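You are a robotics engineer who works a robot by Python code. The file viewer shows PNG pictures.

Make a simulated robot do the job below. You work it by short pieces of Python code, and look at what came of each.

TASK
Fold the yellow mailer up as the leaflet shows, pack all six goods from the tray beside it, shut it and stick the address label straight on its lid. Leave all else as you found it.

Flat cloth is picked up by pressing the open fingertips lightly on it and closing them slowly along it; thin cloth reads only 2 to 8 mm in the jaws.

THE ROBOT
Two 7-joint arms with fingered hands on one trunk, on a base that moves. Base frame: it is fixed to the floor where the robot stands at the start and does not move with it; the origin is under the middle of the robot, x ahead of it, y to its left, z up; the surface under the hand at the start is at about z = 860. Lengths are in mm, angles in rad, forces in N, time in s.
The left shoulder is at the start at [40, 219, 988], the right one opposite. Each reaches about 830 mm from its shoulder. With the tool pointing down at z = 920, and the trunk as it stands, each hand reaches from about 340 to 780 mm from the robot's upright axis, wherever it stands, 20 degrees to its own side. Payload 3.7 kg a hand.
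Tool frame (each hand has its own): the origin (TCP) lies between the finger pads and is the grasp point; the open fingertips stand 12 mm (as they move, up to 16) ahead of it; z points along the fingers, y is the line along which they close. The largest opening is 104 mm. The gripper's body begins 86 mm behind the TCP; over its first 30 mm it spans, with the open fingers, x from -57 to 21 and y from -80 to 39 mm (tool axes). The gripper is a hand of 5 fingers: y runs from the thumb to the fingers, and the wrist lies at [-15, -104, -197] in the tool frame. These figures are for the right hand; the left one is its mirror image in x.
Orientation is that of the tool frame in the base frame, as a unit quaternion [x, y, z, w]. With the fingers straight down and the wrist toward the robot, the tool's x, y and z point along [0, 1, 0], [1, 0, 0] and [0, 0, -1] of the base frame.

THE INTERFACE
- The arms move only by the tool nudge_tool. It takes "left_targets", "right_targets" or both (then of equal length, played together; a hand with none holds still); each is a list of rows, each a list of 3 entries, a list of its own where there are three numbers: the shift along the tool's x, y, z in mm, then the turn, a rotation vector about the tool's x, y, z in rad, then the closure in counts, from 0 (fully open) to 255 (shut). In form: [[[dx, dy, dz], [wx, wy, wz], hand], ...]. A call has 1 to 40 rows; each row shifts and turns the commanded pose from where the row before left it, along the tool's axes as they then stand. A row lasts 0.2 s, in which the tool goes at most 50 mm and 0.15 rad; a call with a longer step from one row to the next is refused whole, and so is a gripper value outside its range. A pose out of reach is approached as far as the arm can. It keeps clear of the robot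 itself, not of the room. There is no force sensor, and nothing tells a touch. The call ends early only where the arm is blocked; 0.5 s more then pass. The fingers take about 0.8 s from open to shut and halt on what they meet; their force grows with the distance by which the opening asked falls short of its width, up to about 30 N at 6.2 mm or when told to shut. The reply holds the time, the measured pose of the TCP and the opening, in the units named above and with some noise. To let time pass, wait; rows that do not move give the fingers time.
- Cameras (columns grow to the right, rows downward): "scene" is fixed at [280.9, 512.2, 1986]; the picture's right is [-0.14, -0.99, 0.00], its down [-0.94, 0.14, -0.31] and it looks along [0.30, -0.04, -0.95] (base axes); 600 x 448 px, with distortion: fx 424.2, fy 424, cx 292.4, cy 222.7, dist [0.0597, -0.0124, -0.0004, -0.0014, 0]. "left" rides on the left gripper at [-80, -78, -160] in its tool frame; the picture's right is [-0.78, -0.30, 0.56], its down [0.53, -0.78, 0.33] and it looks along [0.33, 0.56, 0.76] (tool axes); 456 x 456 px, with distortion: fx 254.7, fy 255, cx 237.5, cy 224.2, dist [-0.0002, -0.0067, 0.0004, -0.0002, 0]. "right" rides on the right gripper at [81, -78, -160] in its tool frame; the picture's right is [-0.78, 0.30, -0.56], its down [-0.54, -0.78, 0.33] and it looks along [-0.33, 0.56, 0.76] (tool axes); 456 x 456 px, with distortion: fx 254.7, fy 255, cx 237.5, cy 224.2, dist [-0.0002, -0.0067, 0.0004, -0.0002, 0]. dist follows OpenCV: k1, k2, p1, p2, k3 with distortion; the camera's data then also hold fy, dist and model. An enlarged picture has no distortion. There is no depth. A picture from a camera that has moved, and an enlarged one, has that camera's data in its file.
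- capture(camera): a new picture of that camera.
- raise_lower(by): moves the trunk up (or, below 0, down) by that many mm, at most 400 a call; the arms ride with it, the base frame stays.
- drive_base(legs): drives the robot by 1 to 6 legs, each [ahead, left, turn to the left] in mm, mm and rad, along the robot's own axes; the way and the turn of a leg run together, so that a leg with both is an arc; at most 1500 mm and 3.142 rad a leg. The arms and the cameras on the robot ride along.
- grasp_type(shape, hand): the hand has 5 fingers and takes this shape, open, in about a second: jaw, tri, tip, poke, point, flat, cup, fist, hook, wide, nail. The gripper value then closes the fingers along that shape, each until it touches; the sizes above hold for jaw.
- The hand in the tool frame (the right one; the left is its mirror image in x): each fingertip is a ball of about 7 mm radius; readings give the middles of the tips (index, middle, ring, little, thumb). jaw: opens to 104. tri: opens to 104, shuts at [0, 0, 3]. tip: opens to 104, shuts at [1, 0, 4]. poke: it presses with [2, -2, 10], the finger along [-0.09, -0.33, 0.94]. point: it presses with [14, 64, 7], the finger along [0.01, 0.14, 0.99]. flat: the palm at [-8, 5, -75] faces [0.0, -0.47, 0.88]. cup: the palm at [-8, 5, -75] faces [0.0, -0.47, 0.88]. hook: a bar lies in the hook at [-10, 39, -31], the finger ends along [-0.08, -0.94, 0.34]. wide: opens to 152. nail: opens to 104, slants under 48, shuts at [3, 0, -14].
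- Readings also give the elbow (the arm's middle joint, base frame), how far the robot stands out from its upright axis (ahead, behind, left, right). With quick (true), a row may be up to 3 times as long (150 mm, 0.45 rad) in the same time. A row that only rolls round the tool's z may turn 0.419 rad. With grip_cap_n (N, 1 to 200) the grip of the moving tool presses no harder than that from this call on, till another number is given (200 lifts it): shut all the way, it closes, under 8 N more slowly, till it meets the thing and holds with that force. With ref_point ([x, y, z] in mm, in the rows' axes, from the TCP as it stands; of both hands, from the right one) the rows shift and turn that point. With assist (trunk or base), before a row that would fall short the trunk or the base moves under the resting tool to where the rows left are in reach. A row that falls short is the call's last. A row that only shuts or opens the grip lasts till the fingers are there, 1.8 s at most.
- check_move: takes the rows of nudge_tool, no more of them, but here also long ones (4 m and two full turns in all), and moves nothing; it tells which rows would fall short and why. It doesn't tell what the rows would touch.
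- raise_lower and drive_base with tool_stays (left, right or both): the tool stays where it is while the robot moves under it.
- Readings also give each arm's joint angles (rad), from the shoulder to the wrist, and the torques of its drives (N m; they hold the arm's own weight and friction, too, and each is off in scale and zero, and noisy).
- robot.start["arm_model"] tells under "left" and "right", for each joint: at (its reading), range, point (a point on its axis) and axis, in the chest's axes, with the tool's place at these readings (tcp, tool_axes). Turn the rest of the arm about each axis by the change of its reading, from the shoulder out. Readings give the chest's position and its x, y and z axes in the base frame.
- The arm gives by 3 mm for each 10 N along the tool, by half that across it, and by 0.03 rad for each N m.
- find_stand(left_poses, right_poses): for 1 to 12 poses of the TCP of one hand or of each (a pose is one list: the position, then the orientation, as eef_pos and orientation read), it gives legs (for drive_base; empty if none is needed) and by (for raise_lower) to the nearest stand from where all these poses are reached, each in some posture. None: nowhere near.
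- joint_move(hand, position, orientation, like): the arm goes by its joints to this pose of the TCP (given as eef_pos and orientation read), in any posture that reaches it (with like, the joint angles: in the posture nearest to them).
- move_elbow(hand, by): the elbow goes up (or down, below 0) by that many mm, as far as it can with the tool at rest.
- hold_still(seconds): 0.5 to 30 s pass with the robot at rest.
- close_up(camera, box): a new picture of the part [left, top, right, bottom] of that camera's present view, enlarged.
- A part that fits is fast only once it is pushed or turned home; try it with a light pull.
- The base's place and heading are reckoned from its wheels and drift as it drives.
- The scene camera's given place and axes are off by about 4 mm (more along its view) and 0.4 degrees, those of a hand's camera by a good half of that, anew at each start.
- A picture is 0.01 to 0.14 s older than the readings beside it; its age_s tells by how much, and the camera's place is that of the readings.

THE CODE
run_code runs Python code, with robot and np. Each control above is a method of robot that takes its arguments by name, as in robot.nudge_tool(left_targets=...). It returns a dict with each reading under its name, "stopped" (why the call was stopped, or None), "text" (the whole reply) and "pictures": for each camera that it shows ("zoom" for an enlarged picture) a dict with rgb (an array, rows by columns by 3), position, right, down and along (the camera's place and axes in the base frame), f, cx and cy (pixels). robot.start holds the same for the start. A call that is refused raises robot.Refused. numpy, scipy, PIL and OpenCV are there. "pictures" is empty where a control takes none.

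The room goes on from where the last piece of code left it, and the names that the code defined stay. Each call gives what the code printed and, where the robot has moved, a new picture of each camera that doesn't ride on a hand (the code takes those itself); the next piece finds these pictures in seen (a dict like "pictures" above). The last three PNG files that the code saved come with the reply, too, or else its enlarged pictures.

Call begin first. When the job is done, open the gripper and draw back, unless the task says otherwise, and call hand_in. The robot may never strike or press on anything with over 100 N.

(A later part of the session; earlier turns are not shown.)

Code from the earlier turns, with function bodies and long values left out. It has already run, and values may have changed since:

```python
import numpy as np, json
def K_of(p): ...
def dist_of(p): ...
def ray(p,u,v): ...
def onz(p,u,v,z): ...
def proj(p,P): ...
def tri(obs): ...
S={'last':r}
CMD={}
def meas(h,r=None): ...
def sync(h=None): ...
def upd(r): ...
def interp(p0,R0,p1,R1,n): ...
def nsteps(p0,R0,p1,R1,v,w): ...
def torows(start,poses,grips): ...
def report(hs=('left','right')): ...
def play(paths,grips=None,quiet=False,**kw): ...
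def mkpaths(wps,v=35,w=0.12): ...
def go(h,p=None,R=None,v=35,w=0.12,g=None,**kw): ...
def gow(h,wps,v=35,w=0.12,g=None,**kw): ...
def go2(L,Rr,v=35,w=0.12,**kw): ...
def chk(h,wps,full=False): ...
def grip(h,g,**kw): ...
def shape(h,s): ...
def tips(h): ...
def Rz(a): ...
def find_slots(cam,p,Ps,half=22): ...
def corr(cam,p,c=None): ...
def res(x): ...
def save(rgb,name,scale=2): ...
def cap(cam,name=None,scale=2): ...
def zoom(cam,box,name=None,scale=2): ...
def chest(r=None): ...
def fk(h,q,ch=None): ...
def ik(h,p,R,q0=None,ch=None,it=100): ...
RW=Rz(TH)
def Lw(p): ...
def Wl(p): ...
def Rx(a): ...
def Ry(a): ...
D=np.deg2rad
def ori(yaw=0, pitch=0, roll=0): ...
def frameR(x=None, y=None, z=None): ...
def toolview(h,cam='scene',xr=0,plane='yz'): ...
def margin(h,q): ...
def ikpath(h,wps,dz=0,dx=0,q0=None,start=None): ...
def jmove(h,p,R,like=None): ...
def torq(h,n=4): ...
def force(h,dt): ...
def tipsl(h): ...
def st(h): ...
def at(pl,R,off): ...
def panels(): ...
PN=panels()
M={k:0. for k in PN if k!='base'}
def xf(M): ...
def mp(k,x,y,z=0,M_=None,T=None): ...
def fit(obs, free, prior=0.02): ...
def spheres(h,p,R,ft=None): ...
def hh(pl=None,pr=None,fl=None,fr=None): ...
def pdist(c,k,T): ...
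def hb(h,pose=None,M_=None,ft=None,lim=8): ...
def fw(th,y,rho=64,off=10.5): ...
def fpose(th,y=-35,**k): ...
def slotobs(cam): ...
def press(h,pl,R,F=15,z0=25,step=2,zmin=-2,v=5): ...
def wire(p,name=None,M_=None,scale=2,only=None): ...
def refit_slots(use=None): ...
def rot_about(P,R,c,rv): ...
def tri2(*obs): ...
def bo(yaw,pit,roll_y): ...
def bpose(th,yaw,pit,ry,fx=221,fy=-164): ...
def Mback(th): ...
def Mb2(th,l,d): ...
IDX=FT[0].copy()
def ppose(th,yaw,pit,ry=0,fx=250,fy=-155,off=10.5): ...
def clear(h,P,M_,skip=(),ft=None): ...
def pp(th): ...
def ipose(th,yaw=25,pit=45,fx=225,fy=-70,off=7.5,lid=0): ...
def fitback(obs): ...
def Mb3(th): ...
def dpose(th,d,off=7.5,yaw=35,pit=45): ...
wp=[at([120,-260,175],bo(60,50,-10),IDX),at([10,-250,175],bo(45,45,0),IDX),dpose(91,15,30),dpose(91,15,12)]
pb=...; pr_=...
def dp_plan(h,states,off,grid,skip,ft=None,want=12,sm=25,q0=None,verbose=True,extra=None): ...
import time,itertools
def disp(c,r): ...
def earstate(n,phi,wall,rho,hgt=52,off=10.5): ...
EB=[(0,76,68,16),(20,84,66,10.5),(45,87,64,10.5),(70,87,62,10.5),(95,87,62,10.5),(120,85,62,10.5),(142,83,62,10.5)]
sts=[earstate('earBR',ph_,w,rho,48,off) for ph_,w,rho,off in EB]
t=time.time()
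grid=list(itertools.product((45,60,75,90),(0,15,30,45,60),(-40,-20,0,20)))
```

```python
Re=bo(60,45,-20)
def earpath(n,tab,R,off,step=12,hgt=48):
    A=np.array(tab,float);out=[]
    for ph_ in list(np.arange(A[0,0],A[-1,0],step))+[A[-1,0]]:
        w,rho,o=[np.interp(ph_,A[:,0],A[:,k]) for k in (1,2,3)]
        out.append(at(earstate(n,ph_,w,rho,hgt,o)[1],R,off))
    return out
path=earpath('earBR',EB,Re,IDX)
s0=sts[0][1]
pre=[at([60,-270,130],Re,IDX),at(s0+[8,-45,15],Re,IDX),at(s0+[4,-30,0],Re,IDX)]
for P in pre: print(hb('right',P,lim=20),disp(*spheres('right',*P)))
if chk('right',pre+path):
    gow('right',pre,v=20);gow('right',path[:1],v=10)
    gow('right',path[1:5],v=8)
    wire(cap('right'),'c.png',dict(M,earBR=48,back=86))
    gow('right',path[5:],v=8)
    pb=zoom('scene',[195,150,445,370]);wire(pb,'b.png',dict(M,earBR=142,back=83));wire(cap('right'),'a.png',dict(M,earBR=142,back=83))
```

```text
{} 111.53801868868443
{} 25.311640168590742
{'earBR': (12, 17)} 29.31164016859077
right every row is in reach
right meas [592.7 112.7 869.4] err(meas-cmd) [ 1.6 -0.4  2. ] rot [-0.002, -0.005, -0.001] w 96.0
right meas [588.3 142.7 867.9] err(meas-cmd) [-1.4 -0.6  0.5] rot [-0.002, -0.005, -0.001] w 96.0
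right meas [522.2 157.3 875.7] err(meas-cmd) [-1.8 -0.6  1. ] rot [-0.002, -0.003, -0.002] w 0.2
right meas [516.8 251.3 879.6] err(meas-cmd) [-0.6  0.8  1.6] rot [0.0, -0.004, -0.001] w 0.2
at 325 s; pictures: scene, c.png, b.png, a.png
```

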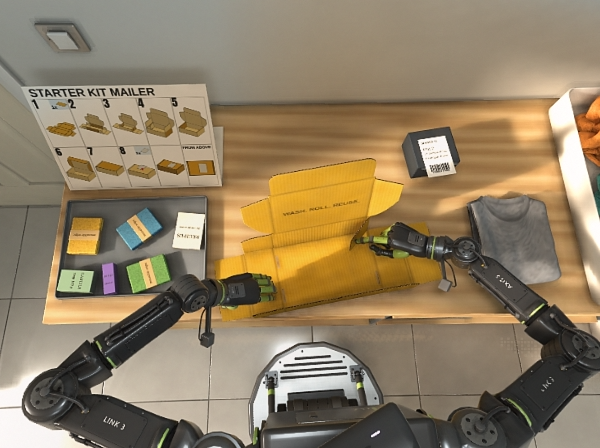

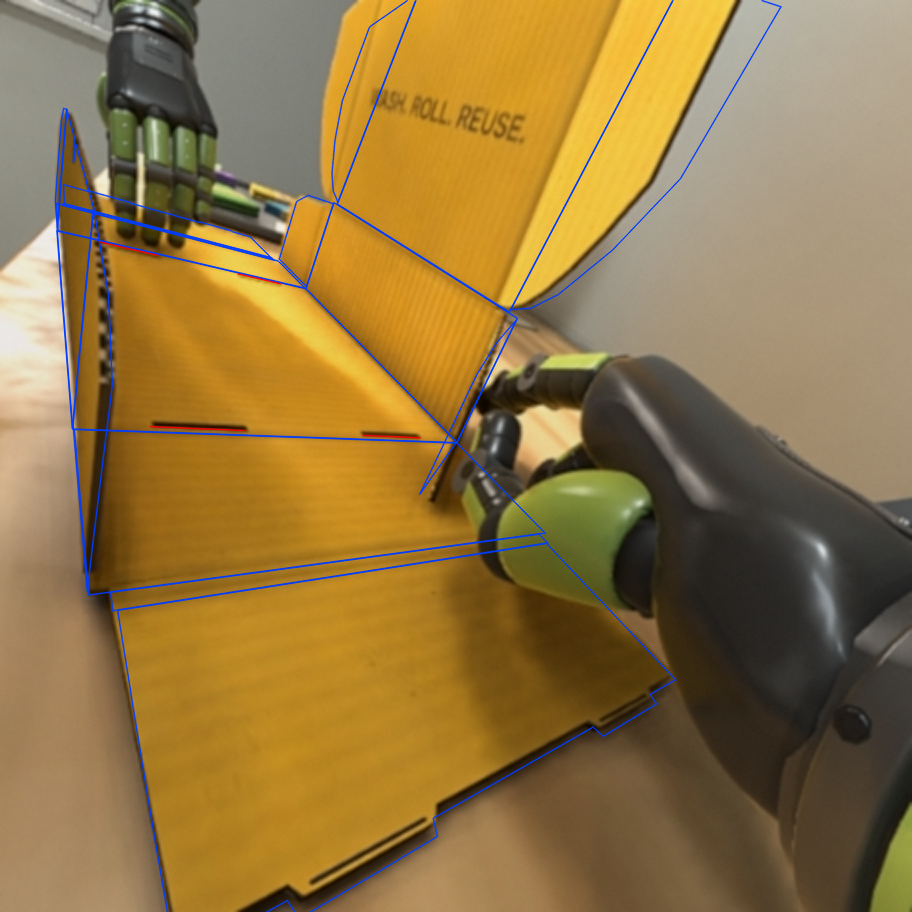

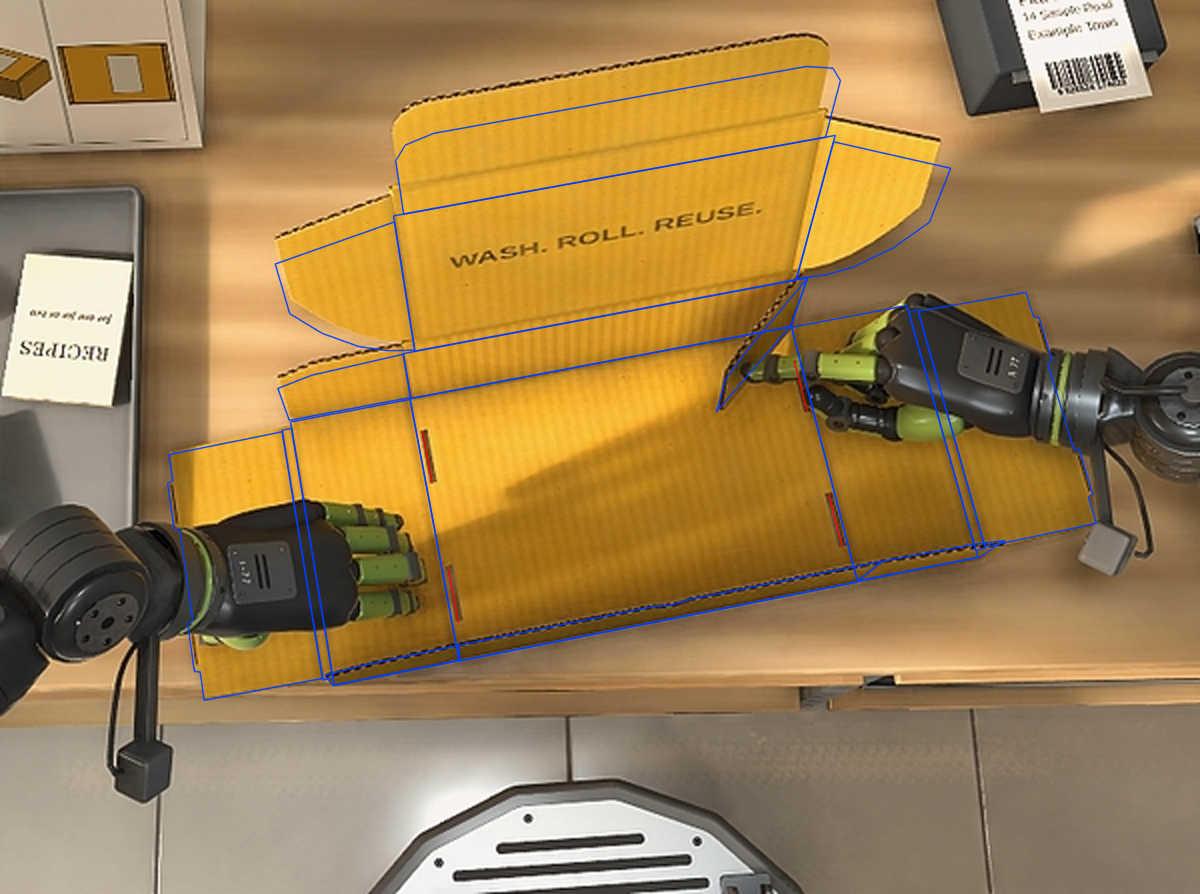

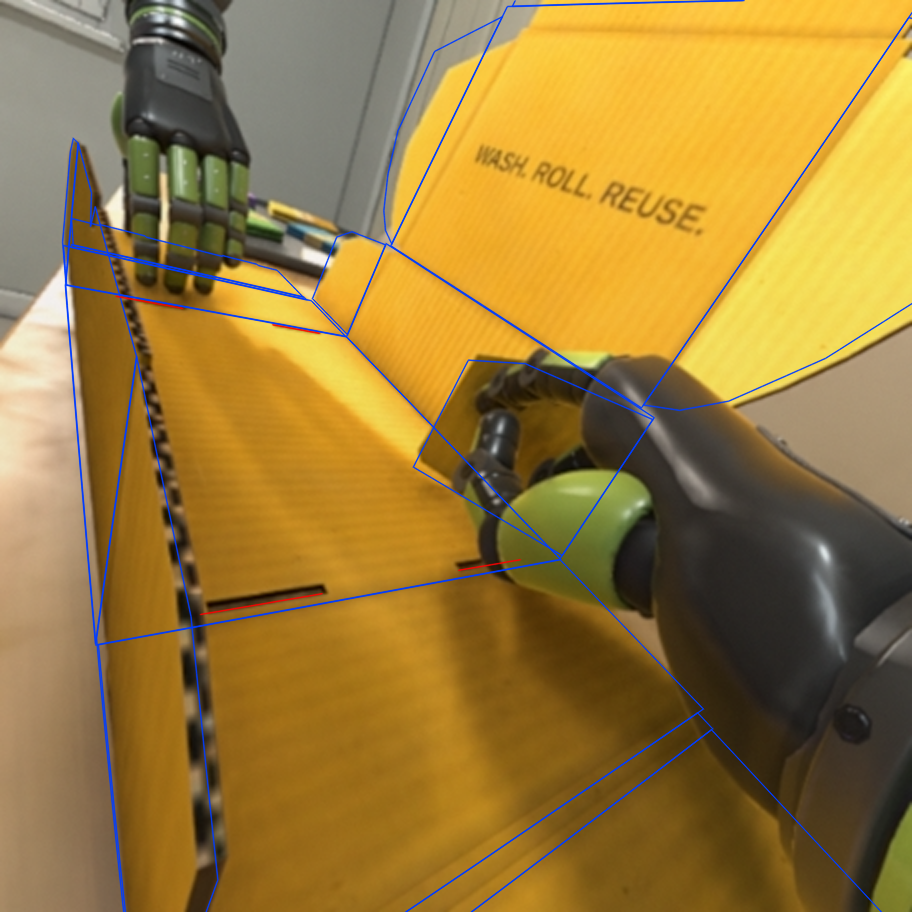

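```python
gow('right',[at(earstate('earBR',a,80,62,48)[1],Re,IDX) for a in (130,115,100,85,72)],v=9)
gow('right',[at([20,-230,130],Re,IDX)],v=20)
M.update(earBR=98,back=79)
pb=zoom('scene',[195,150,445,370]);wire(pb,'b.png');pr_=cap('right');wire(pr_,'a.png')
EF=[(0,92,64,18),(15,92,63,10.5),(45,92,62,10.5),(70,92,62,10.5),(95,91,62,10.5),(120,89,62,10.5),(142,87,62,10.5)]
sts=[earstate('earFR',ph_,w,rho,48,off) for ph_,w,rho,off in EF]
grid=list(itertools.product((30,45,60,75,90,105),(-15,0,15,30,45),(-40,-20,0,20)))
oF=dp_plan('right',sts,IDX,grid,(15,16,17),extra=disp)
```

```text
right meas [513.7 177.8 883.1] err(meas-cmd) [-0.6 -1.   1.5] rot [-0.003, -0.002, -0.002] w 96.3
right meas [481.1 125.3 952.9] err(meas-cmd) [-0.8  0.2  0.7] rot [-0.004, -0.004, -0.003] w 96.3
(75, 0, -20) clear 19 margin 0.57 [ -92.3 -227.3   51.1]
(75, 0, -20) clear 18 margin 0.55 [ -68.4 -223.7   50.3]
(75, 0, -20) clear 28 margin 0.54 [ -40.  -207.6   49.2]
(75, 0, -20) clear 38 margin 0.55 [ -24.6 -185.2   48.6]
(75, 0, -20) clear 67 margin 0.59 [ -20.8 -158.5   49.4]
(75, 0, -20) clear 33 margin 0.58 [ -29.7 -132.4   51.5]
(75, 0, -20) clear 17 margin 0.51 [ -46.5 -114.    52.9]
at 329 s; pictures: scene, b.png, a.png
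```

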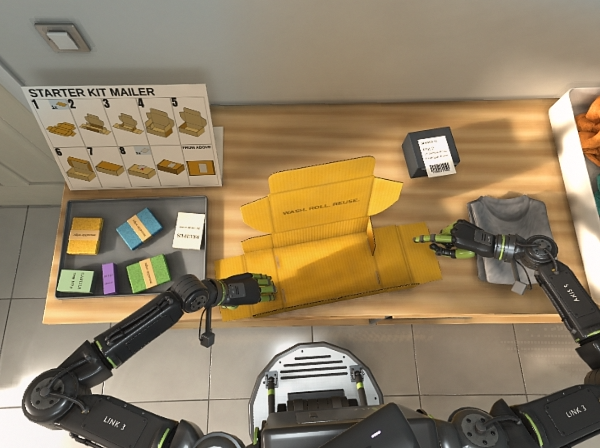

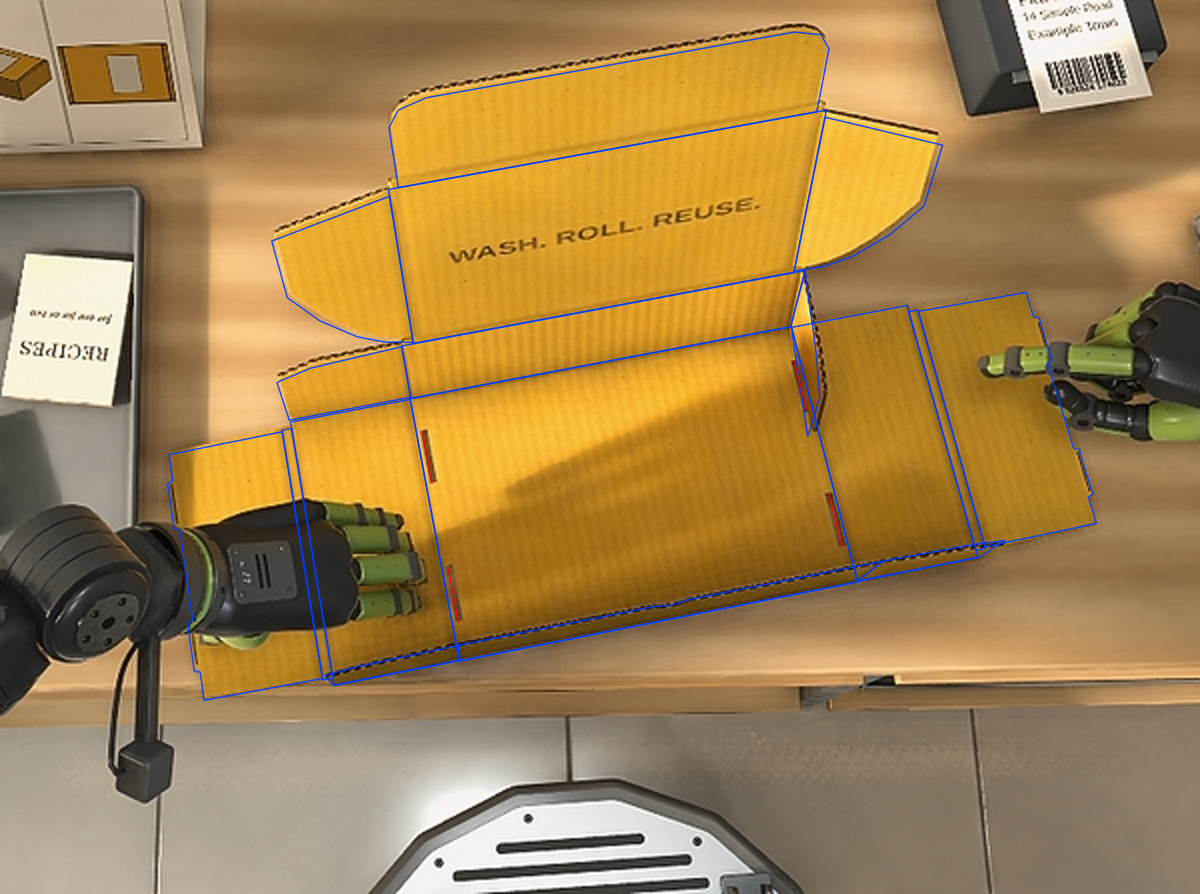

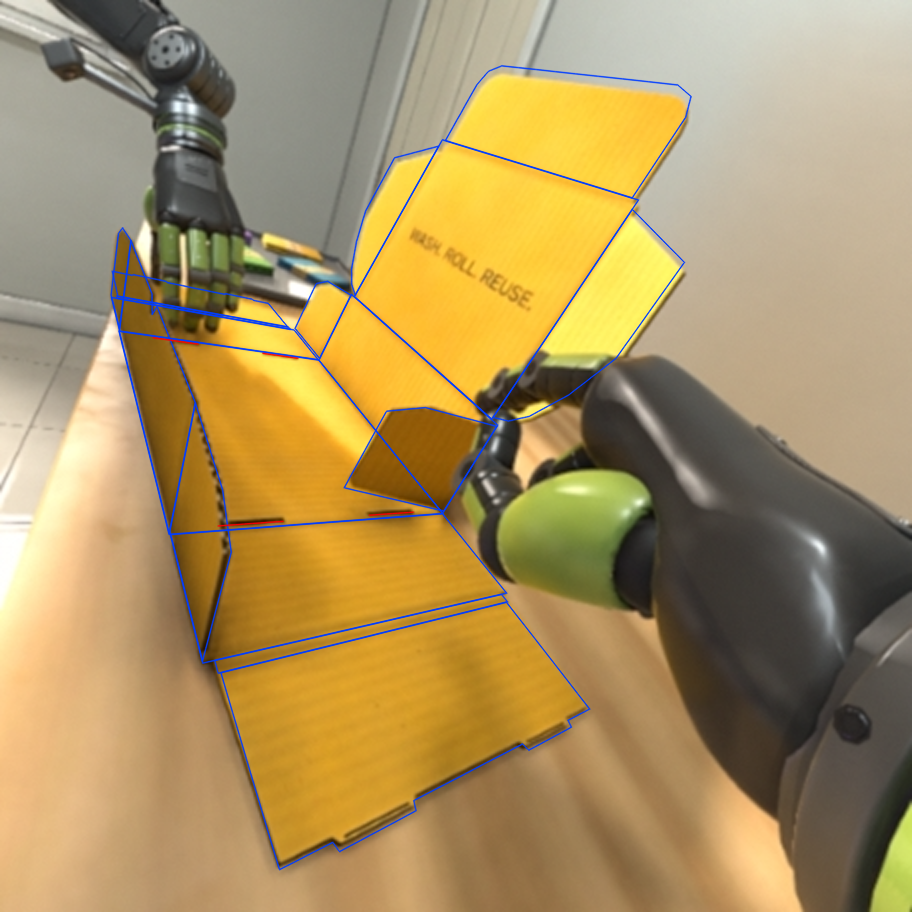

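```python
M.update(back=78,earBR=97)
Re=bo(75,0,-20)
path=earpath('earFR',EF,Re,IDX)
s0=sts[0][1]
pre=[at([-50,-250,130],Re,IDX),at(s0+[-8,0,70],Re,IDX),at(s0+[-5,0,0],Re,IDX)]
for P in pre: print(hb('right',P,lim=20))
if chk('right',pre+path):
    gow('right',pre[:2],v=25);gow('right',pre[2:],v=15)
    gow('right',path,v=8)
    wire(cap('right'),'c.png',dict(M,earFR=142,front=87))
    gow('right',[at(earstate('earFR',a,88,62,48)[1],Re,IDX) for a in (130,115,100,85,72)],v=9)
    gow('right',[at([-20,-230,130],Re,IDX),at([20,-240,130],bo(60,30,-20),IDX)],v=20)
    M.update(earFR=97,front=88)
    pb=zoom('scene',[195,150,445,370]);wire(pb,'b.png');pr_=cap('right');wire(pr_,'a.png')
```

```text
{}
{}
{'earFR': (2, 16)}
right every row is in reach
right meas [384.6 120.9 982.3] err(meas-cmd) [0.2 0.6 1. ] rot [-0.002, -0.007, -0.001] w 96.3
right meas [387.9 120.7 912.3] err(meas-cmd) [0.6 0.7 1. ] rot [-0.002, -0.005, -0.001] w 96.3
right meas [450.5 226.1 918.3] err(meas-cmd) [ 2.9 -2.5  5.2] rot [0.008, -0.019, -0.01] w 0.0
right meas [461.3 158.5 912.2] err(meas-cmd) [ 0.3  0.9 -0.4] rot [-0.002, -0.005, -0.001] w 96.0
right meas [480.9 107.3 967.1] err(meas-cmd) [-0.2  0.7  1.4] rot [-0.001, -0.007, -0.003] w 96.0
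at 344 s; pictures: scene, c.png, b.png, a.png
```

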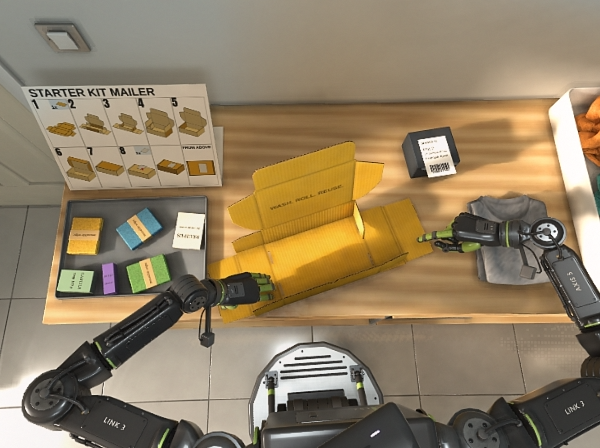

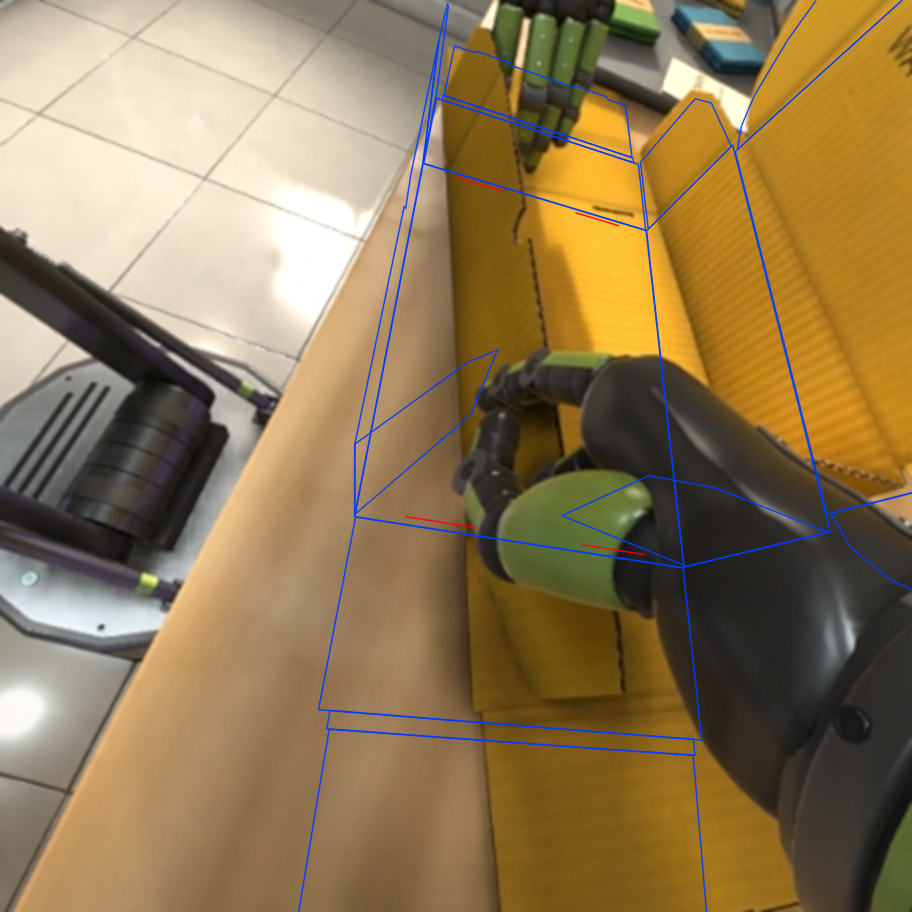

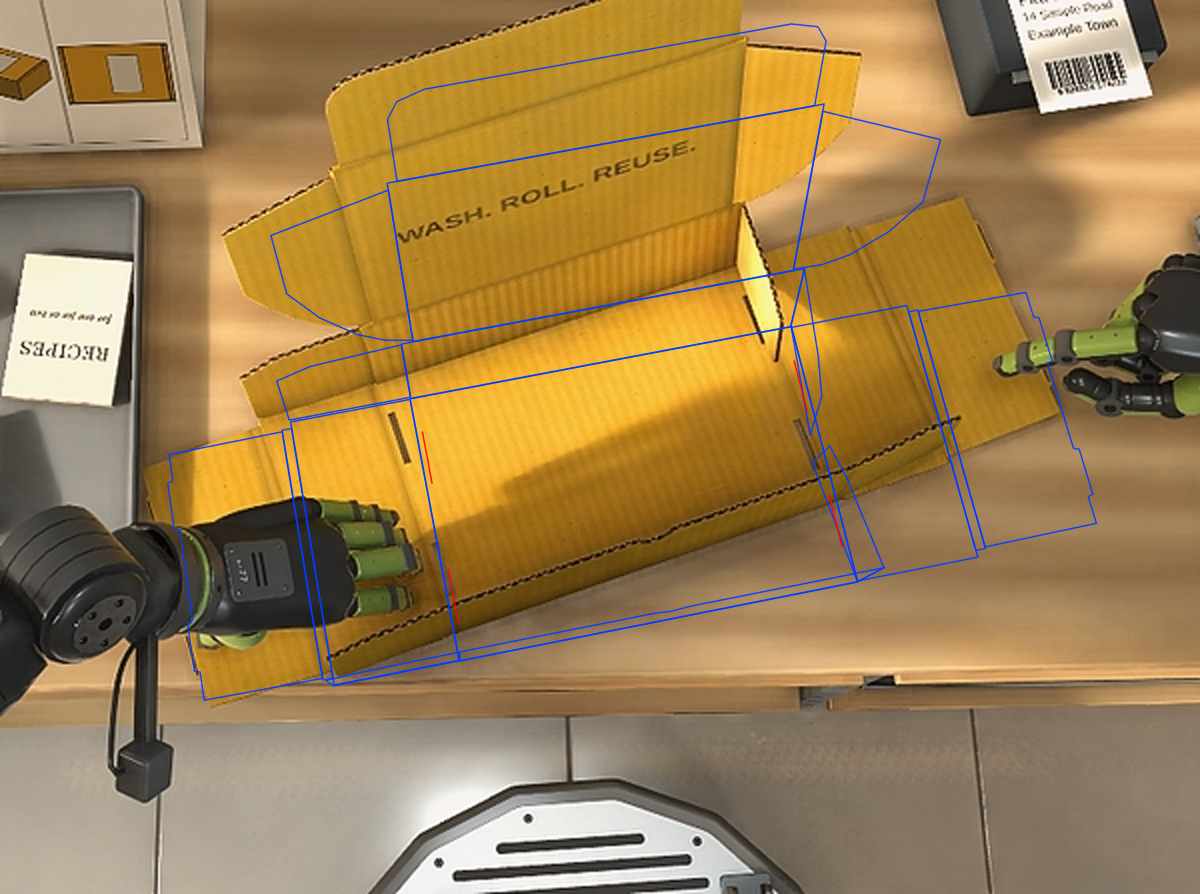

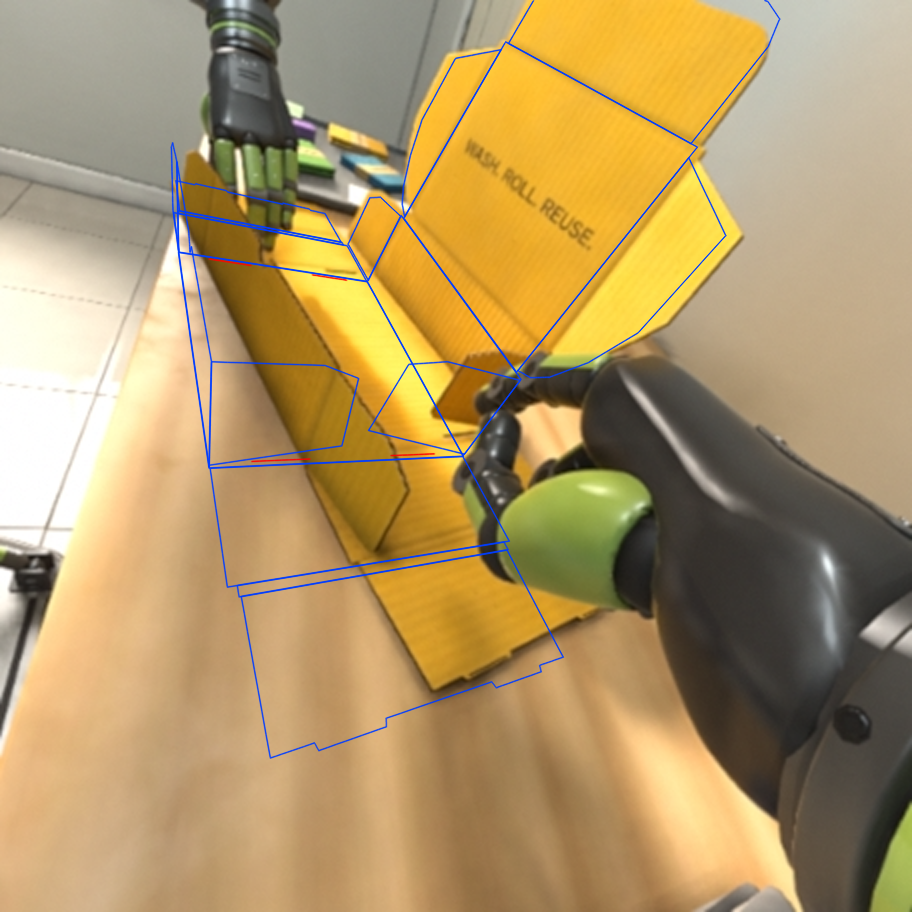

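```python
M.update(yaw=16,x=15,y=0,front=103,earFR=10)
fit([(pb,391,413,'base',64.3,127.3),(pb,408,462,'base',28.5,127.3),(pb,745,296,'base',64.3,-127.7),(pb,762,343,'base',28.5,-127.7),(pb,796,420,'base',-28.5,-127.7),(pb,963,197,'innerR',81,-295),(pb,143,467,'innerL',81,295),(pb,212,708,'innerL',-81,295),
(pr_,433,691,'innerR',-81,-295),(pb,660,538,'front',-157,0,-1.5),(pb,960,418,'earFR',-148,-213,-1.5),(pr_,408,491,'earFR',-148,-213,-1.5),(pr_,376,549,'earFR',-90,-213,-1.5),(pb,329,659,'earFL',-148,213,-1.5),(pb,740,204,'back',166,-131),(pb,329,168,'lid',335.5,123.5),(pb,747,37,'lid',335.5,-123.5),(pb,777,360,'earBR',90,-213,-1.5),(pr_,432,413,'earBR',90,-213,-1.5),(pb,241,378,'earBL',148,213,-1.5)],['x','y','yaw','front','earFR','earFL','back','lid','earBR'])
wire(pb,'b.png');wire(pr_,'a.png');st('left')
zoom('scene',[45,190,225,305],'c.png')
```

```text
{'x': 18.5, 'y': -5.0, 'yaw': 15.5, 'front': 94.4, 'earFR': 10.9, 'earFL': 0.4, 'back': 76.1, 'lid': 0.6, 'earBR': 96.3} res [0.5 0.7 1.2 2.1 0.6 1.9 2.3 1.5 2.4 3.5 1.8 1.1 4.4 1.5 4.2 0.5 0.4 1.6
 2.8 1.9]
left tcp [-82.5 191.8  10.2] cmd [-85.  194.2  -1. ] rot [-0.006, -0.015, 0.019] w 117.3 tips [[-79, 130, 11], [-58, 131, 11], [-45, 132, 13], [-31, 137, 34], [-95, 253, 10]]
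at 344 s; pictures: b.png, a.png, c.png
```

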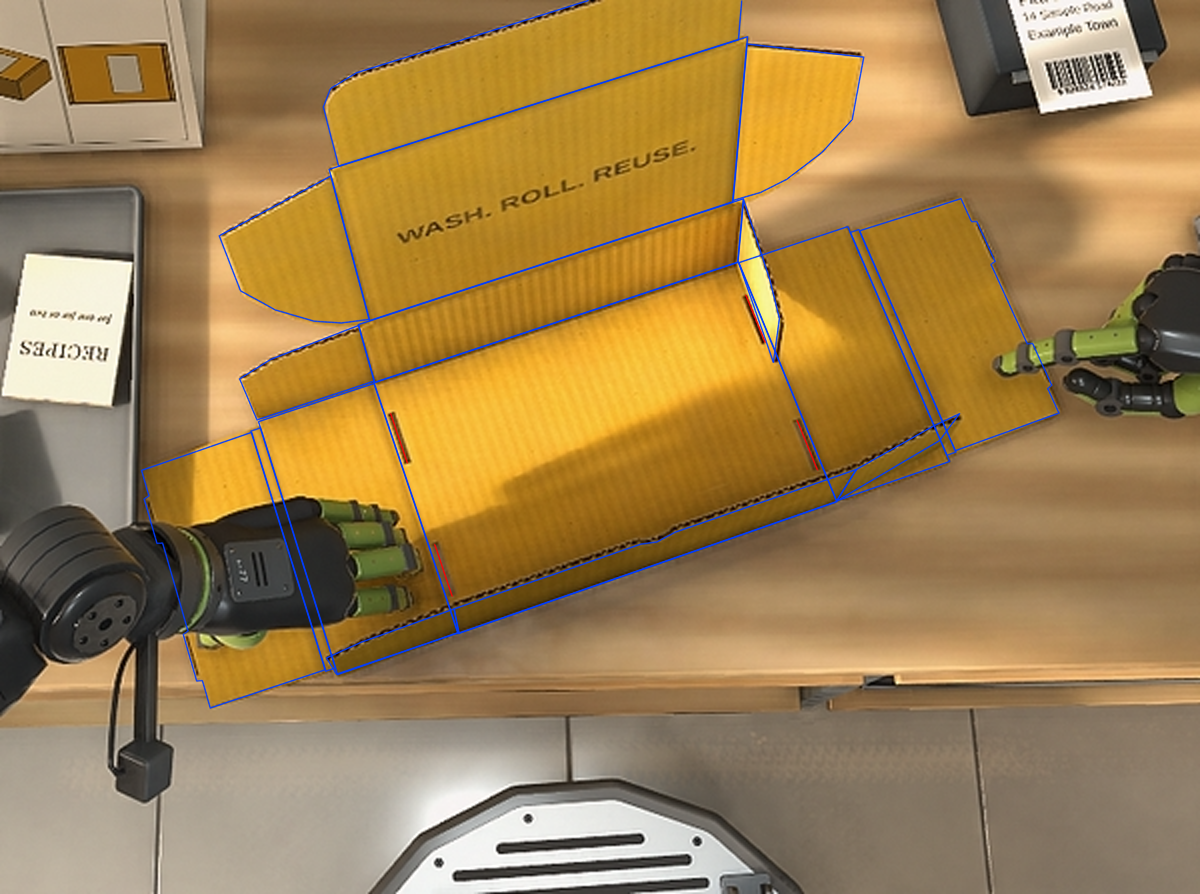

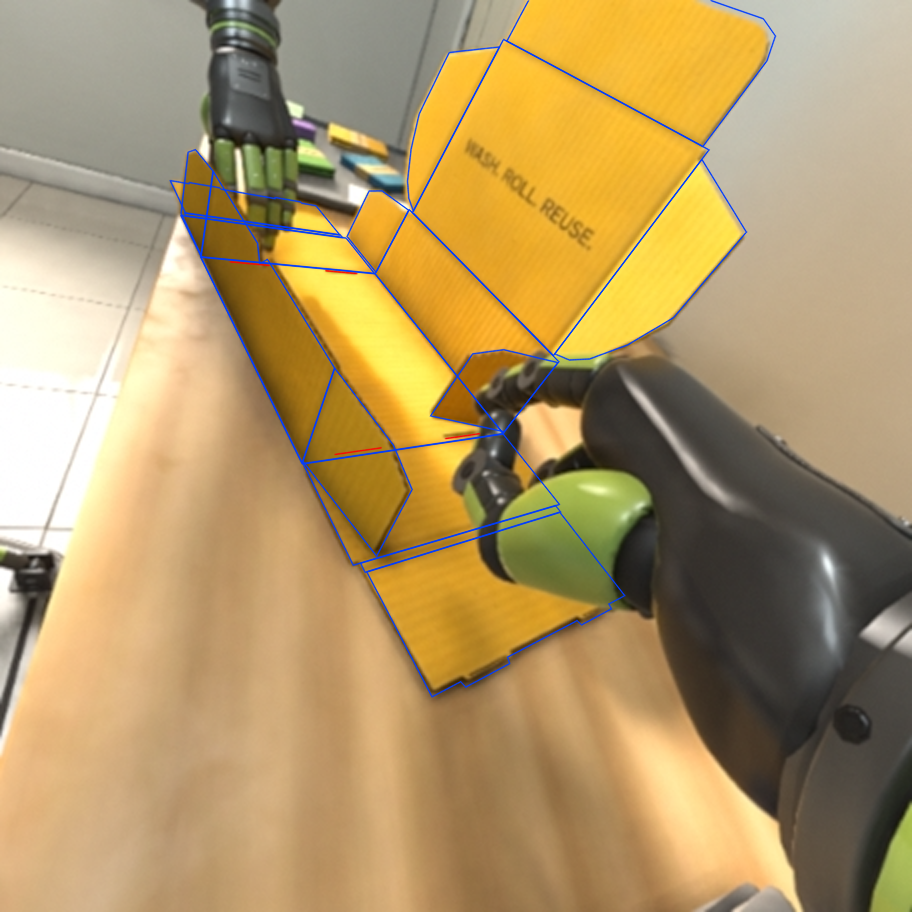

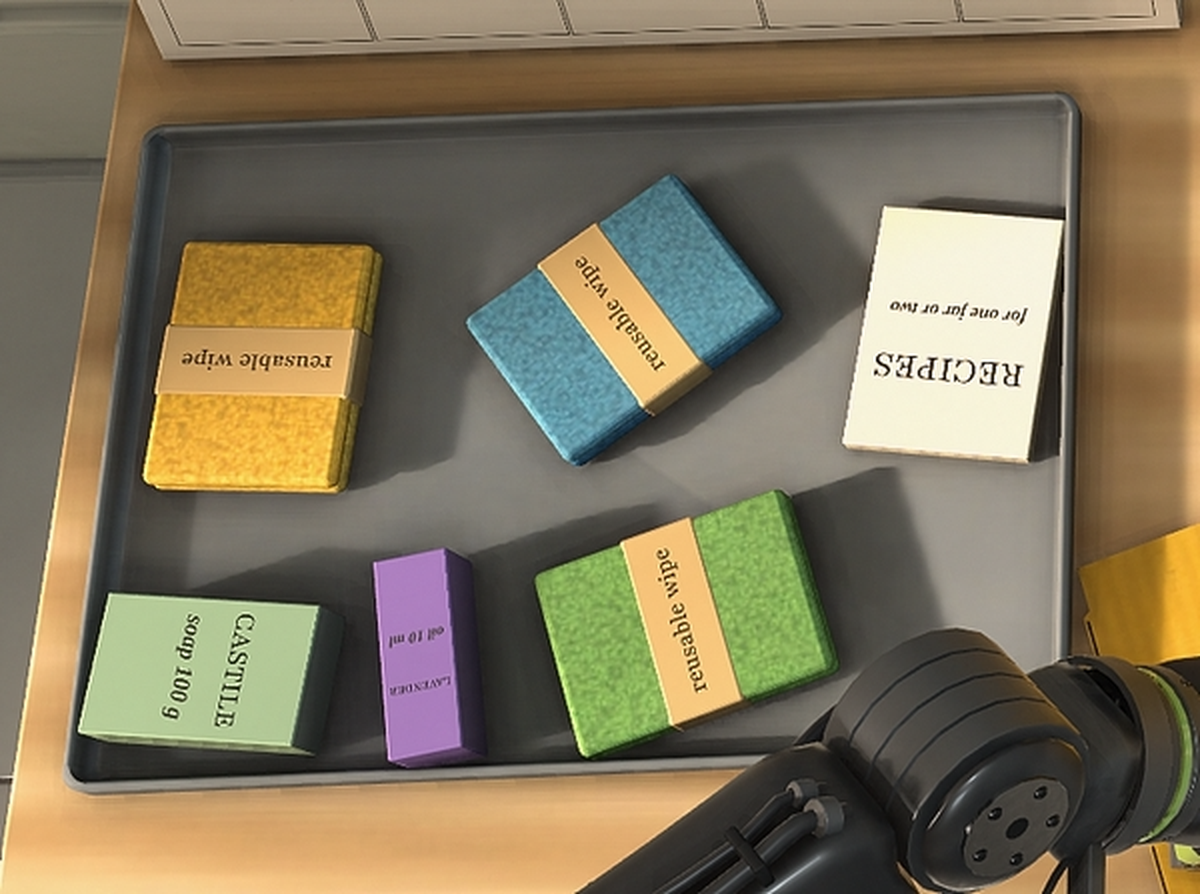

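```python
gow('right',[(Lw([-20,-230,170]),ori(40,10))],v=25)
shape('right','jaw')
r=upd(robot.drive_base(legs=[[-70,0,0]],tool_stays='both'));print(r['stopped'],r['robot x, y, heading']);st('left');st('right')
grip('right',130,quiet=True);upd(robot.hold_still(seconds=0.5));FJ=np.array(S['last']['right_fingertips'],float);print(FJ)
MID=FJ[1].copy()
def wpull(th,h=62,off=7.5,y=-70,M_=None):
    M_=dict(M_ or M,front=th)
    return at(mp('front',-88-h,y,off,M_=M_),RW*Rz(D(M_['yaw']+5))*RW.inv()*ori(0,-5),MID)
P=wpull(94,off=18)
wp=[(P[0]+[0,0,60],P[1]),P]
for Q in wp: print(hb('right',Q,lim=20),hh(pr=Q))
chk('right',wp+[wpull(65)])
```

```text
!!STOPPED None
right hand out of reach, approached as far as the arm can: row 5 (row 5: joint 7 at its end (1 is at the shoulder); short by 19.0 mm and 0.105 rad)
right joints allow a turn about the tool's z of: [0.0, -6.109]
right meas [ 466.2  162.6 1017.7] err(meas-cmd) [  2.3 -10.8 -12.3] rot [0.062, 0.019, 0.085] w 96.0
right jaw [[5.3, 59.4, 3.5], [-10.6, 54.8, 3.7], [-27.5, 50.9, 2.6], [-41.9, 47.5, -13.5], [1.5, -56.3, 3.6]] None
None [7.9, 452.0, -0.078]
left tcp [-80.5 193.5   9.3] cmd [-85.  194.2  -1. ] rot [-0.003, -0.01, 0.019] w 116.2 tips [[-78, 133, 9], [-58, 130, 10], [-44, 134, 12], [-29, 139, 33], [-93, 255, 9]]
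right tcp [ -15.8 -241.9  158. ] cmd [ -16.8 -240.5  157.7] rot [0.002, -0.001, 0.0] w 97.8 tips [[23, -197, 167], [34, -209, 165], [45, -221, 168], [51, -238, 185], [-57, -282, 145]]
[[  6.3  32.4   4.3]
 [-11.   32.    3. ]
 [-27.3  33.    0.4]
 [-43.   35.1 -11.9]
 [ -0.5 -32.7   2.8]]
{} (210, 19, 17)
{'front': (9, 17)} (195, 20, 17)
right right hand would fall short: row 1, 2, 3 (row 1: joint 6, 7 at its end (1 is at the shoulder); short by 97.0 mm and 0.314 rad; another posture of the arm reaches the last pose; with assist the robot looks for a place from which the rows are in reach)
at 352 s; pictures: scene
```

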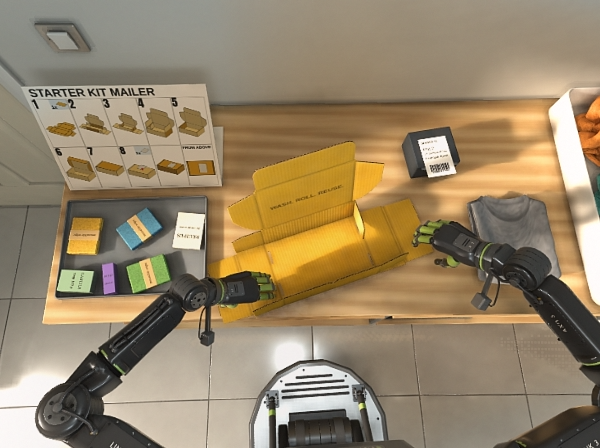

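```python
print(S['last']['right_joint angles'],S['last']['left_joint angles'])
wp=[(Lw([-50,-330,260]),ori(45,15))]
if chk('right',wp):
    gow('right',wp)
    q=np.array(S['last']['right_joint angles']);print(q)
    qg,e=ik('right',*CMD['right'],np.array([1.2,0.9,-1.1,1.6,1.5,-1.3,0.0]));print(qg,e)
```

```text
[1.326, 1.264, -1.189, 1.887, -1.379, 0.913, 2.939] [1.37, 1.072, -1.632, 1.864, 1.878, -0.859, -0.833]
right every row is in reach
right meas [ 426.9   75.  1118.2] err(meas-cmd) [ 1.4 -1.3 -1.8] rot [0.001, 0.004, -0.002] w 50.9
[ 1.4  1.5 -1.   1.8 -1.1  1.1  2.7]
[ 1.2  1.4 -0.8  1.8  2.  -1.2 -0.4] 2.171488753358071e-05
at 353 s; pictures: scene
```

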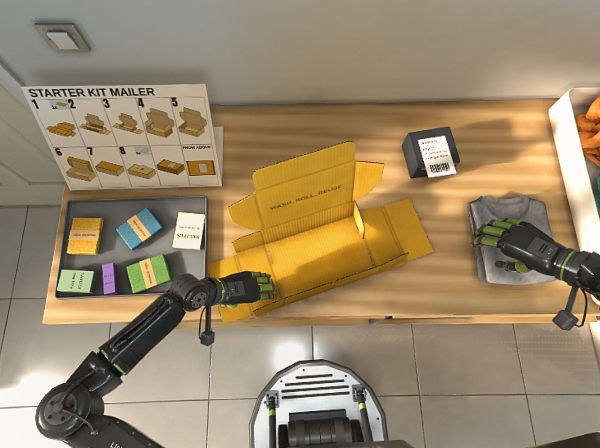

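```python
go('right',Lw([-60,-340,320]),quiet=True)
qg,e=ik('right',*CMD['right'],qg);jmove('right',*CMD['right'],qg)
def report(hs=('left','right')):
    for h in hs:
        p,R=meas(h);q,Q=CMD[h]
        print(h,'at',Wl(p),'err',RW.inv().apply(p-q),'rot',np.round(RW.inv().apply((R*Q.inv()).as_rotvec()),3).tolist(),'w',S['last'][h+'_width'],'q',np.round(S['last'][h+'_joint angles'],2).tolist())
P=wpull(94,off=18)
wp=[(Lw([-70,-200,200]),ori(25,0)),(P[0]+[0,0,60],P[1]),P]
if chk('right',wp+[wpull(65)]):
    gow('right',wp[:2]);gow('right',wp[2:],v=12)
    t0=torq('right',1)
    for th in (88,78,66):
        gow('right',[wpull(th)],v=5,quiet=True);print(th,force('right',torq('right',1)-t0))
    pb=zoom('scene',[195,150,445,370]);wire(pb,'c.png',dict(M,front=66))
    gow('right',[wpull(95,off=16)],v=8)
    M['front']=80
    pb=zoom('scene',[195,150,445,370]);wire(pb,'b.png')
```

```text
None [1.272, 1.333, -0.585, 1.721, 1.936, -1.417, -0.323]
right meas [ 414.9   67.8 1180.1] err(meas-cmd) [0.3 0.6 0.1] rot [-0.003, 0.001, 0.005] w 50.8
right every row is in reach
right at [-57.1 -88.9 129.6] err [2.5 1.9 0.7] rot [0.002, 0.0, 0.001] w 50.8 q [1.29, 0.7, -1.13, 2.11, 1.05, -1.57, 0.93]
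right at [-59.7 -89.7  68.7] err [-0.1  1.  -0.2] rot [0.0, 0.001, 0.001] w 50.8 q [1.17, 0.72, -1.2, 2.12, 0.91, -1.47, 0.93]
88 [ 0.8  1.  -3. ]
78 [ 0.7  1.1 -2.9]
66 [ 1.3  0.4 -5.9]
right at [-60.9 -89.3  68.3] err [-0.3  1.7 -0.3] rot [0.0, 0.001, 0.003] w 51.1 q [1.18, 0.72, -1.21, 2.12, 0.91, -1.47, 0.94]
at 370 s; pictures: scene, c.png, b.png
```

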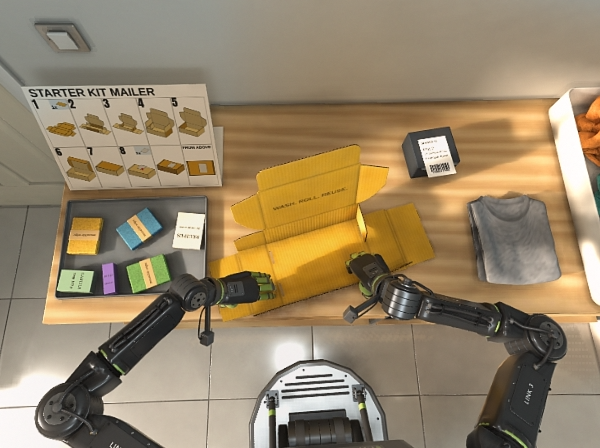

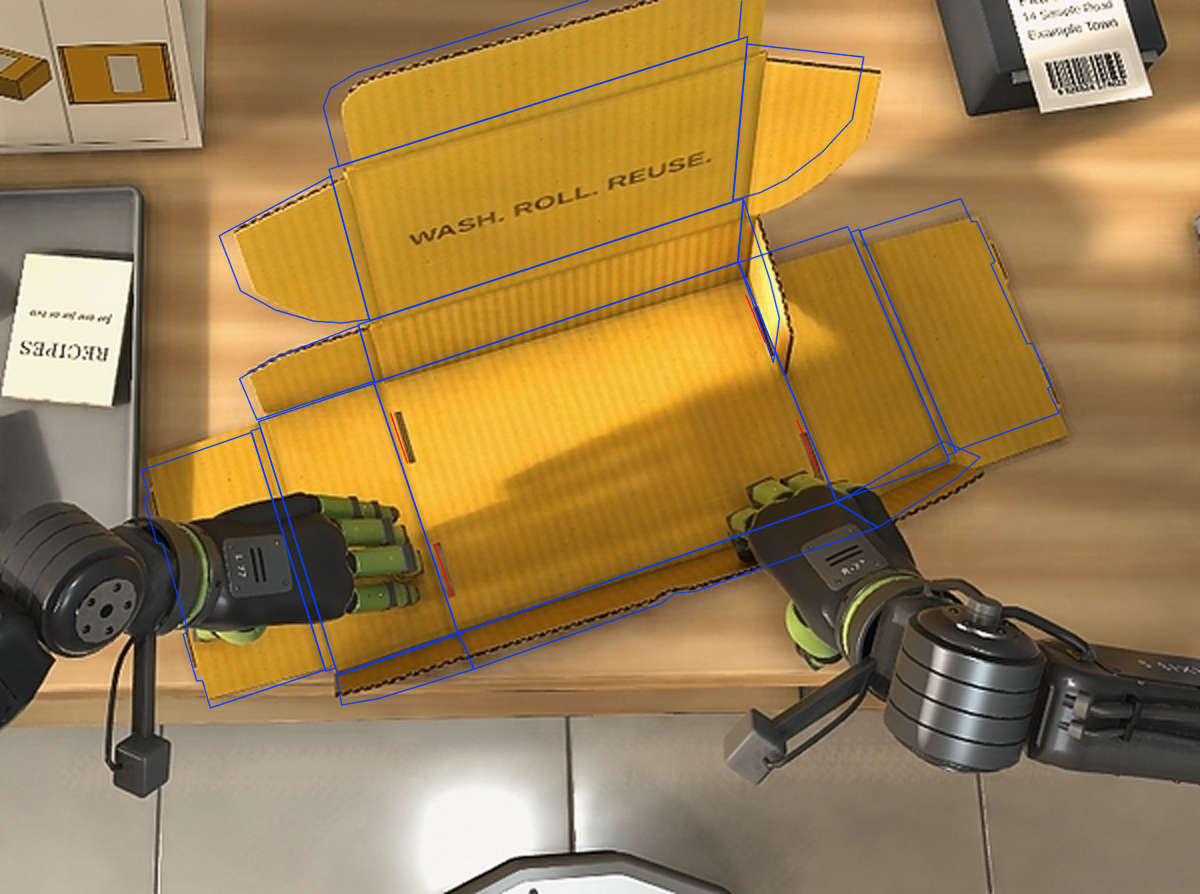

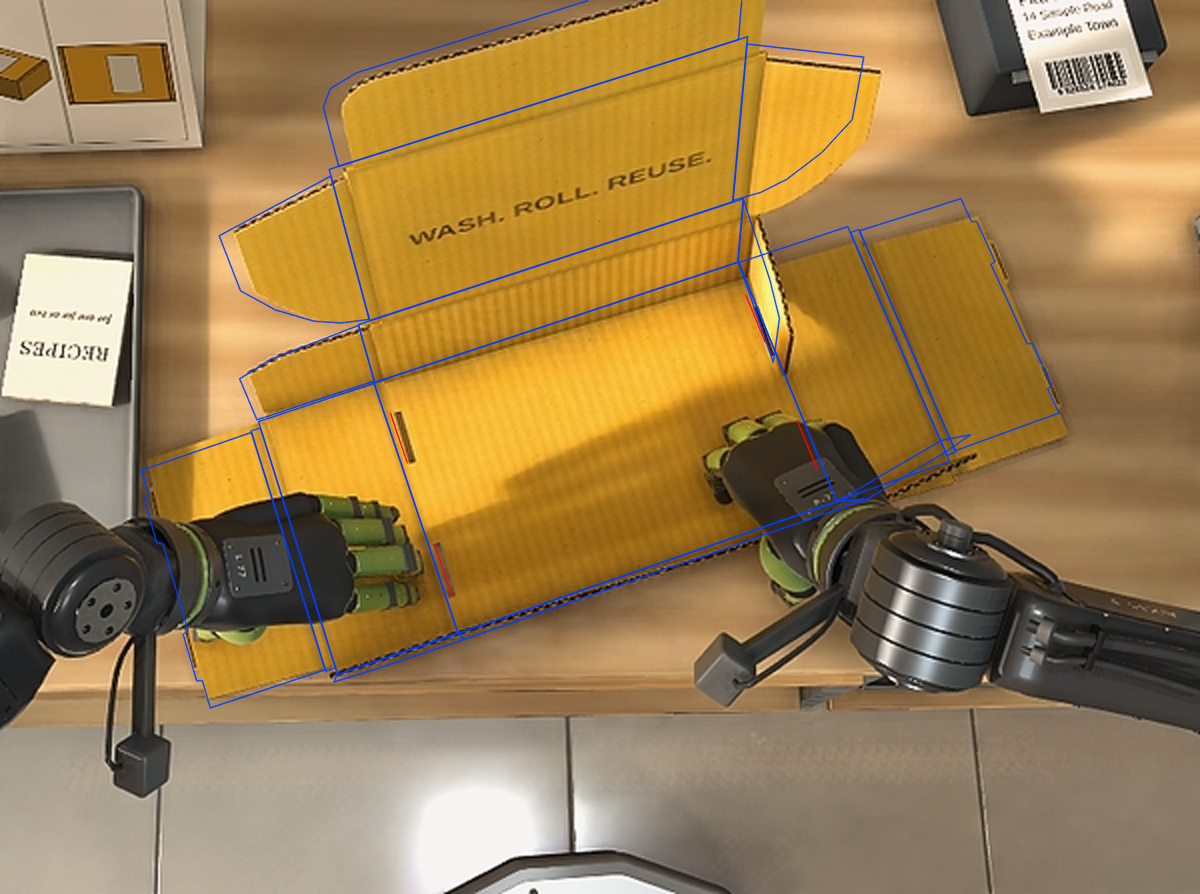

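```python
fit([(pb,397,412,'base',64.3,127.3),(pb,412,461,'base',28.5,127.3),(pb,978,216,'innerR',81,-295),(pb,1069,436,'innerR',-81,-295),(pb,212,698,'innerL',-81,295),(pb,670,566,'front',-157,0,-1.5),(pb,975,457,'earFR',-148,-213,-1.5),(pb,331,677,'earFL',-148,213,-1.5)],['x','y','yaw','front'])
def Mrot(M_,piv,a):
    R2=Rz(D(a)).as_matrix()[:2,:2];c=np.array(piv)+R2@(np.array([M_['x'],M_['y']])-piv)
    return dict(M_,x=float(c[0]),y=float(c[1]),yaw=M_['yaw']+a)
pl0=Wl(CMD['left'][0]);go('left',Lw([-82,193,6]),v=3)
piv=np.array([-75,185.])
th=M['front']
wp=[wpull(th,h=24,off=15)]+[wpull(th-2,h=24,M_=Mrot(M,piv,a)) for a in (0,-4,-8,-12,-15.5)]
for Q in wp[:1]: print(hb('right',Q,lim=20),hh(pr=Q))
if chk('right',wp):
    gow('right',wp[:1],v=12);gow('right',wp[1:],v=7)
    M.update(Mrot(M,piv,-15.5))
    pb=zoom('scene',[195,150,445,370]);wire(pb,'b.png')
```

```text
{'x': 14.0, 'y': -9.6, 'yaw': 13.3, 'front': 83.2} res [1.3 1.2 0.6 0.4 2.6 4.3 4.  1.3]
left at [-77.2 193.4  14.8] err [4.8 0.4 8.8] rot [-0.007, -0.013, 0.019] w 113.9 q [1.38, 1.06, -1.63, 1.86, 1.88, -0.88, -0.82]
{'base': (17, 17), 'front': (6, 17), 'table': (19, 17)} (190, 20, 16)
right every row is in reach
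right at [-76.6 -95.8  34.1] err [ 0.7 -1.   0.2] rot [0.0, 0.003, 0.005] w 51.1 q [1.09, 0.75, -1.25, 2.17, 0.8, -1.44, 1.0]
right at [-159.3  -83.3   32.9] err [ 0.9  0.3 -0.2] rot [0.0, -0.004, -0.002] w 51.1 q [1.02, 0.65, -1.31, 2.44, 0.63, -1.83, 1.49]
at 375 s; pictures: scene, b.png
```

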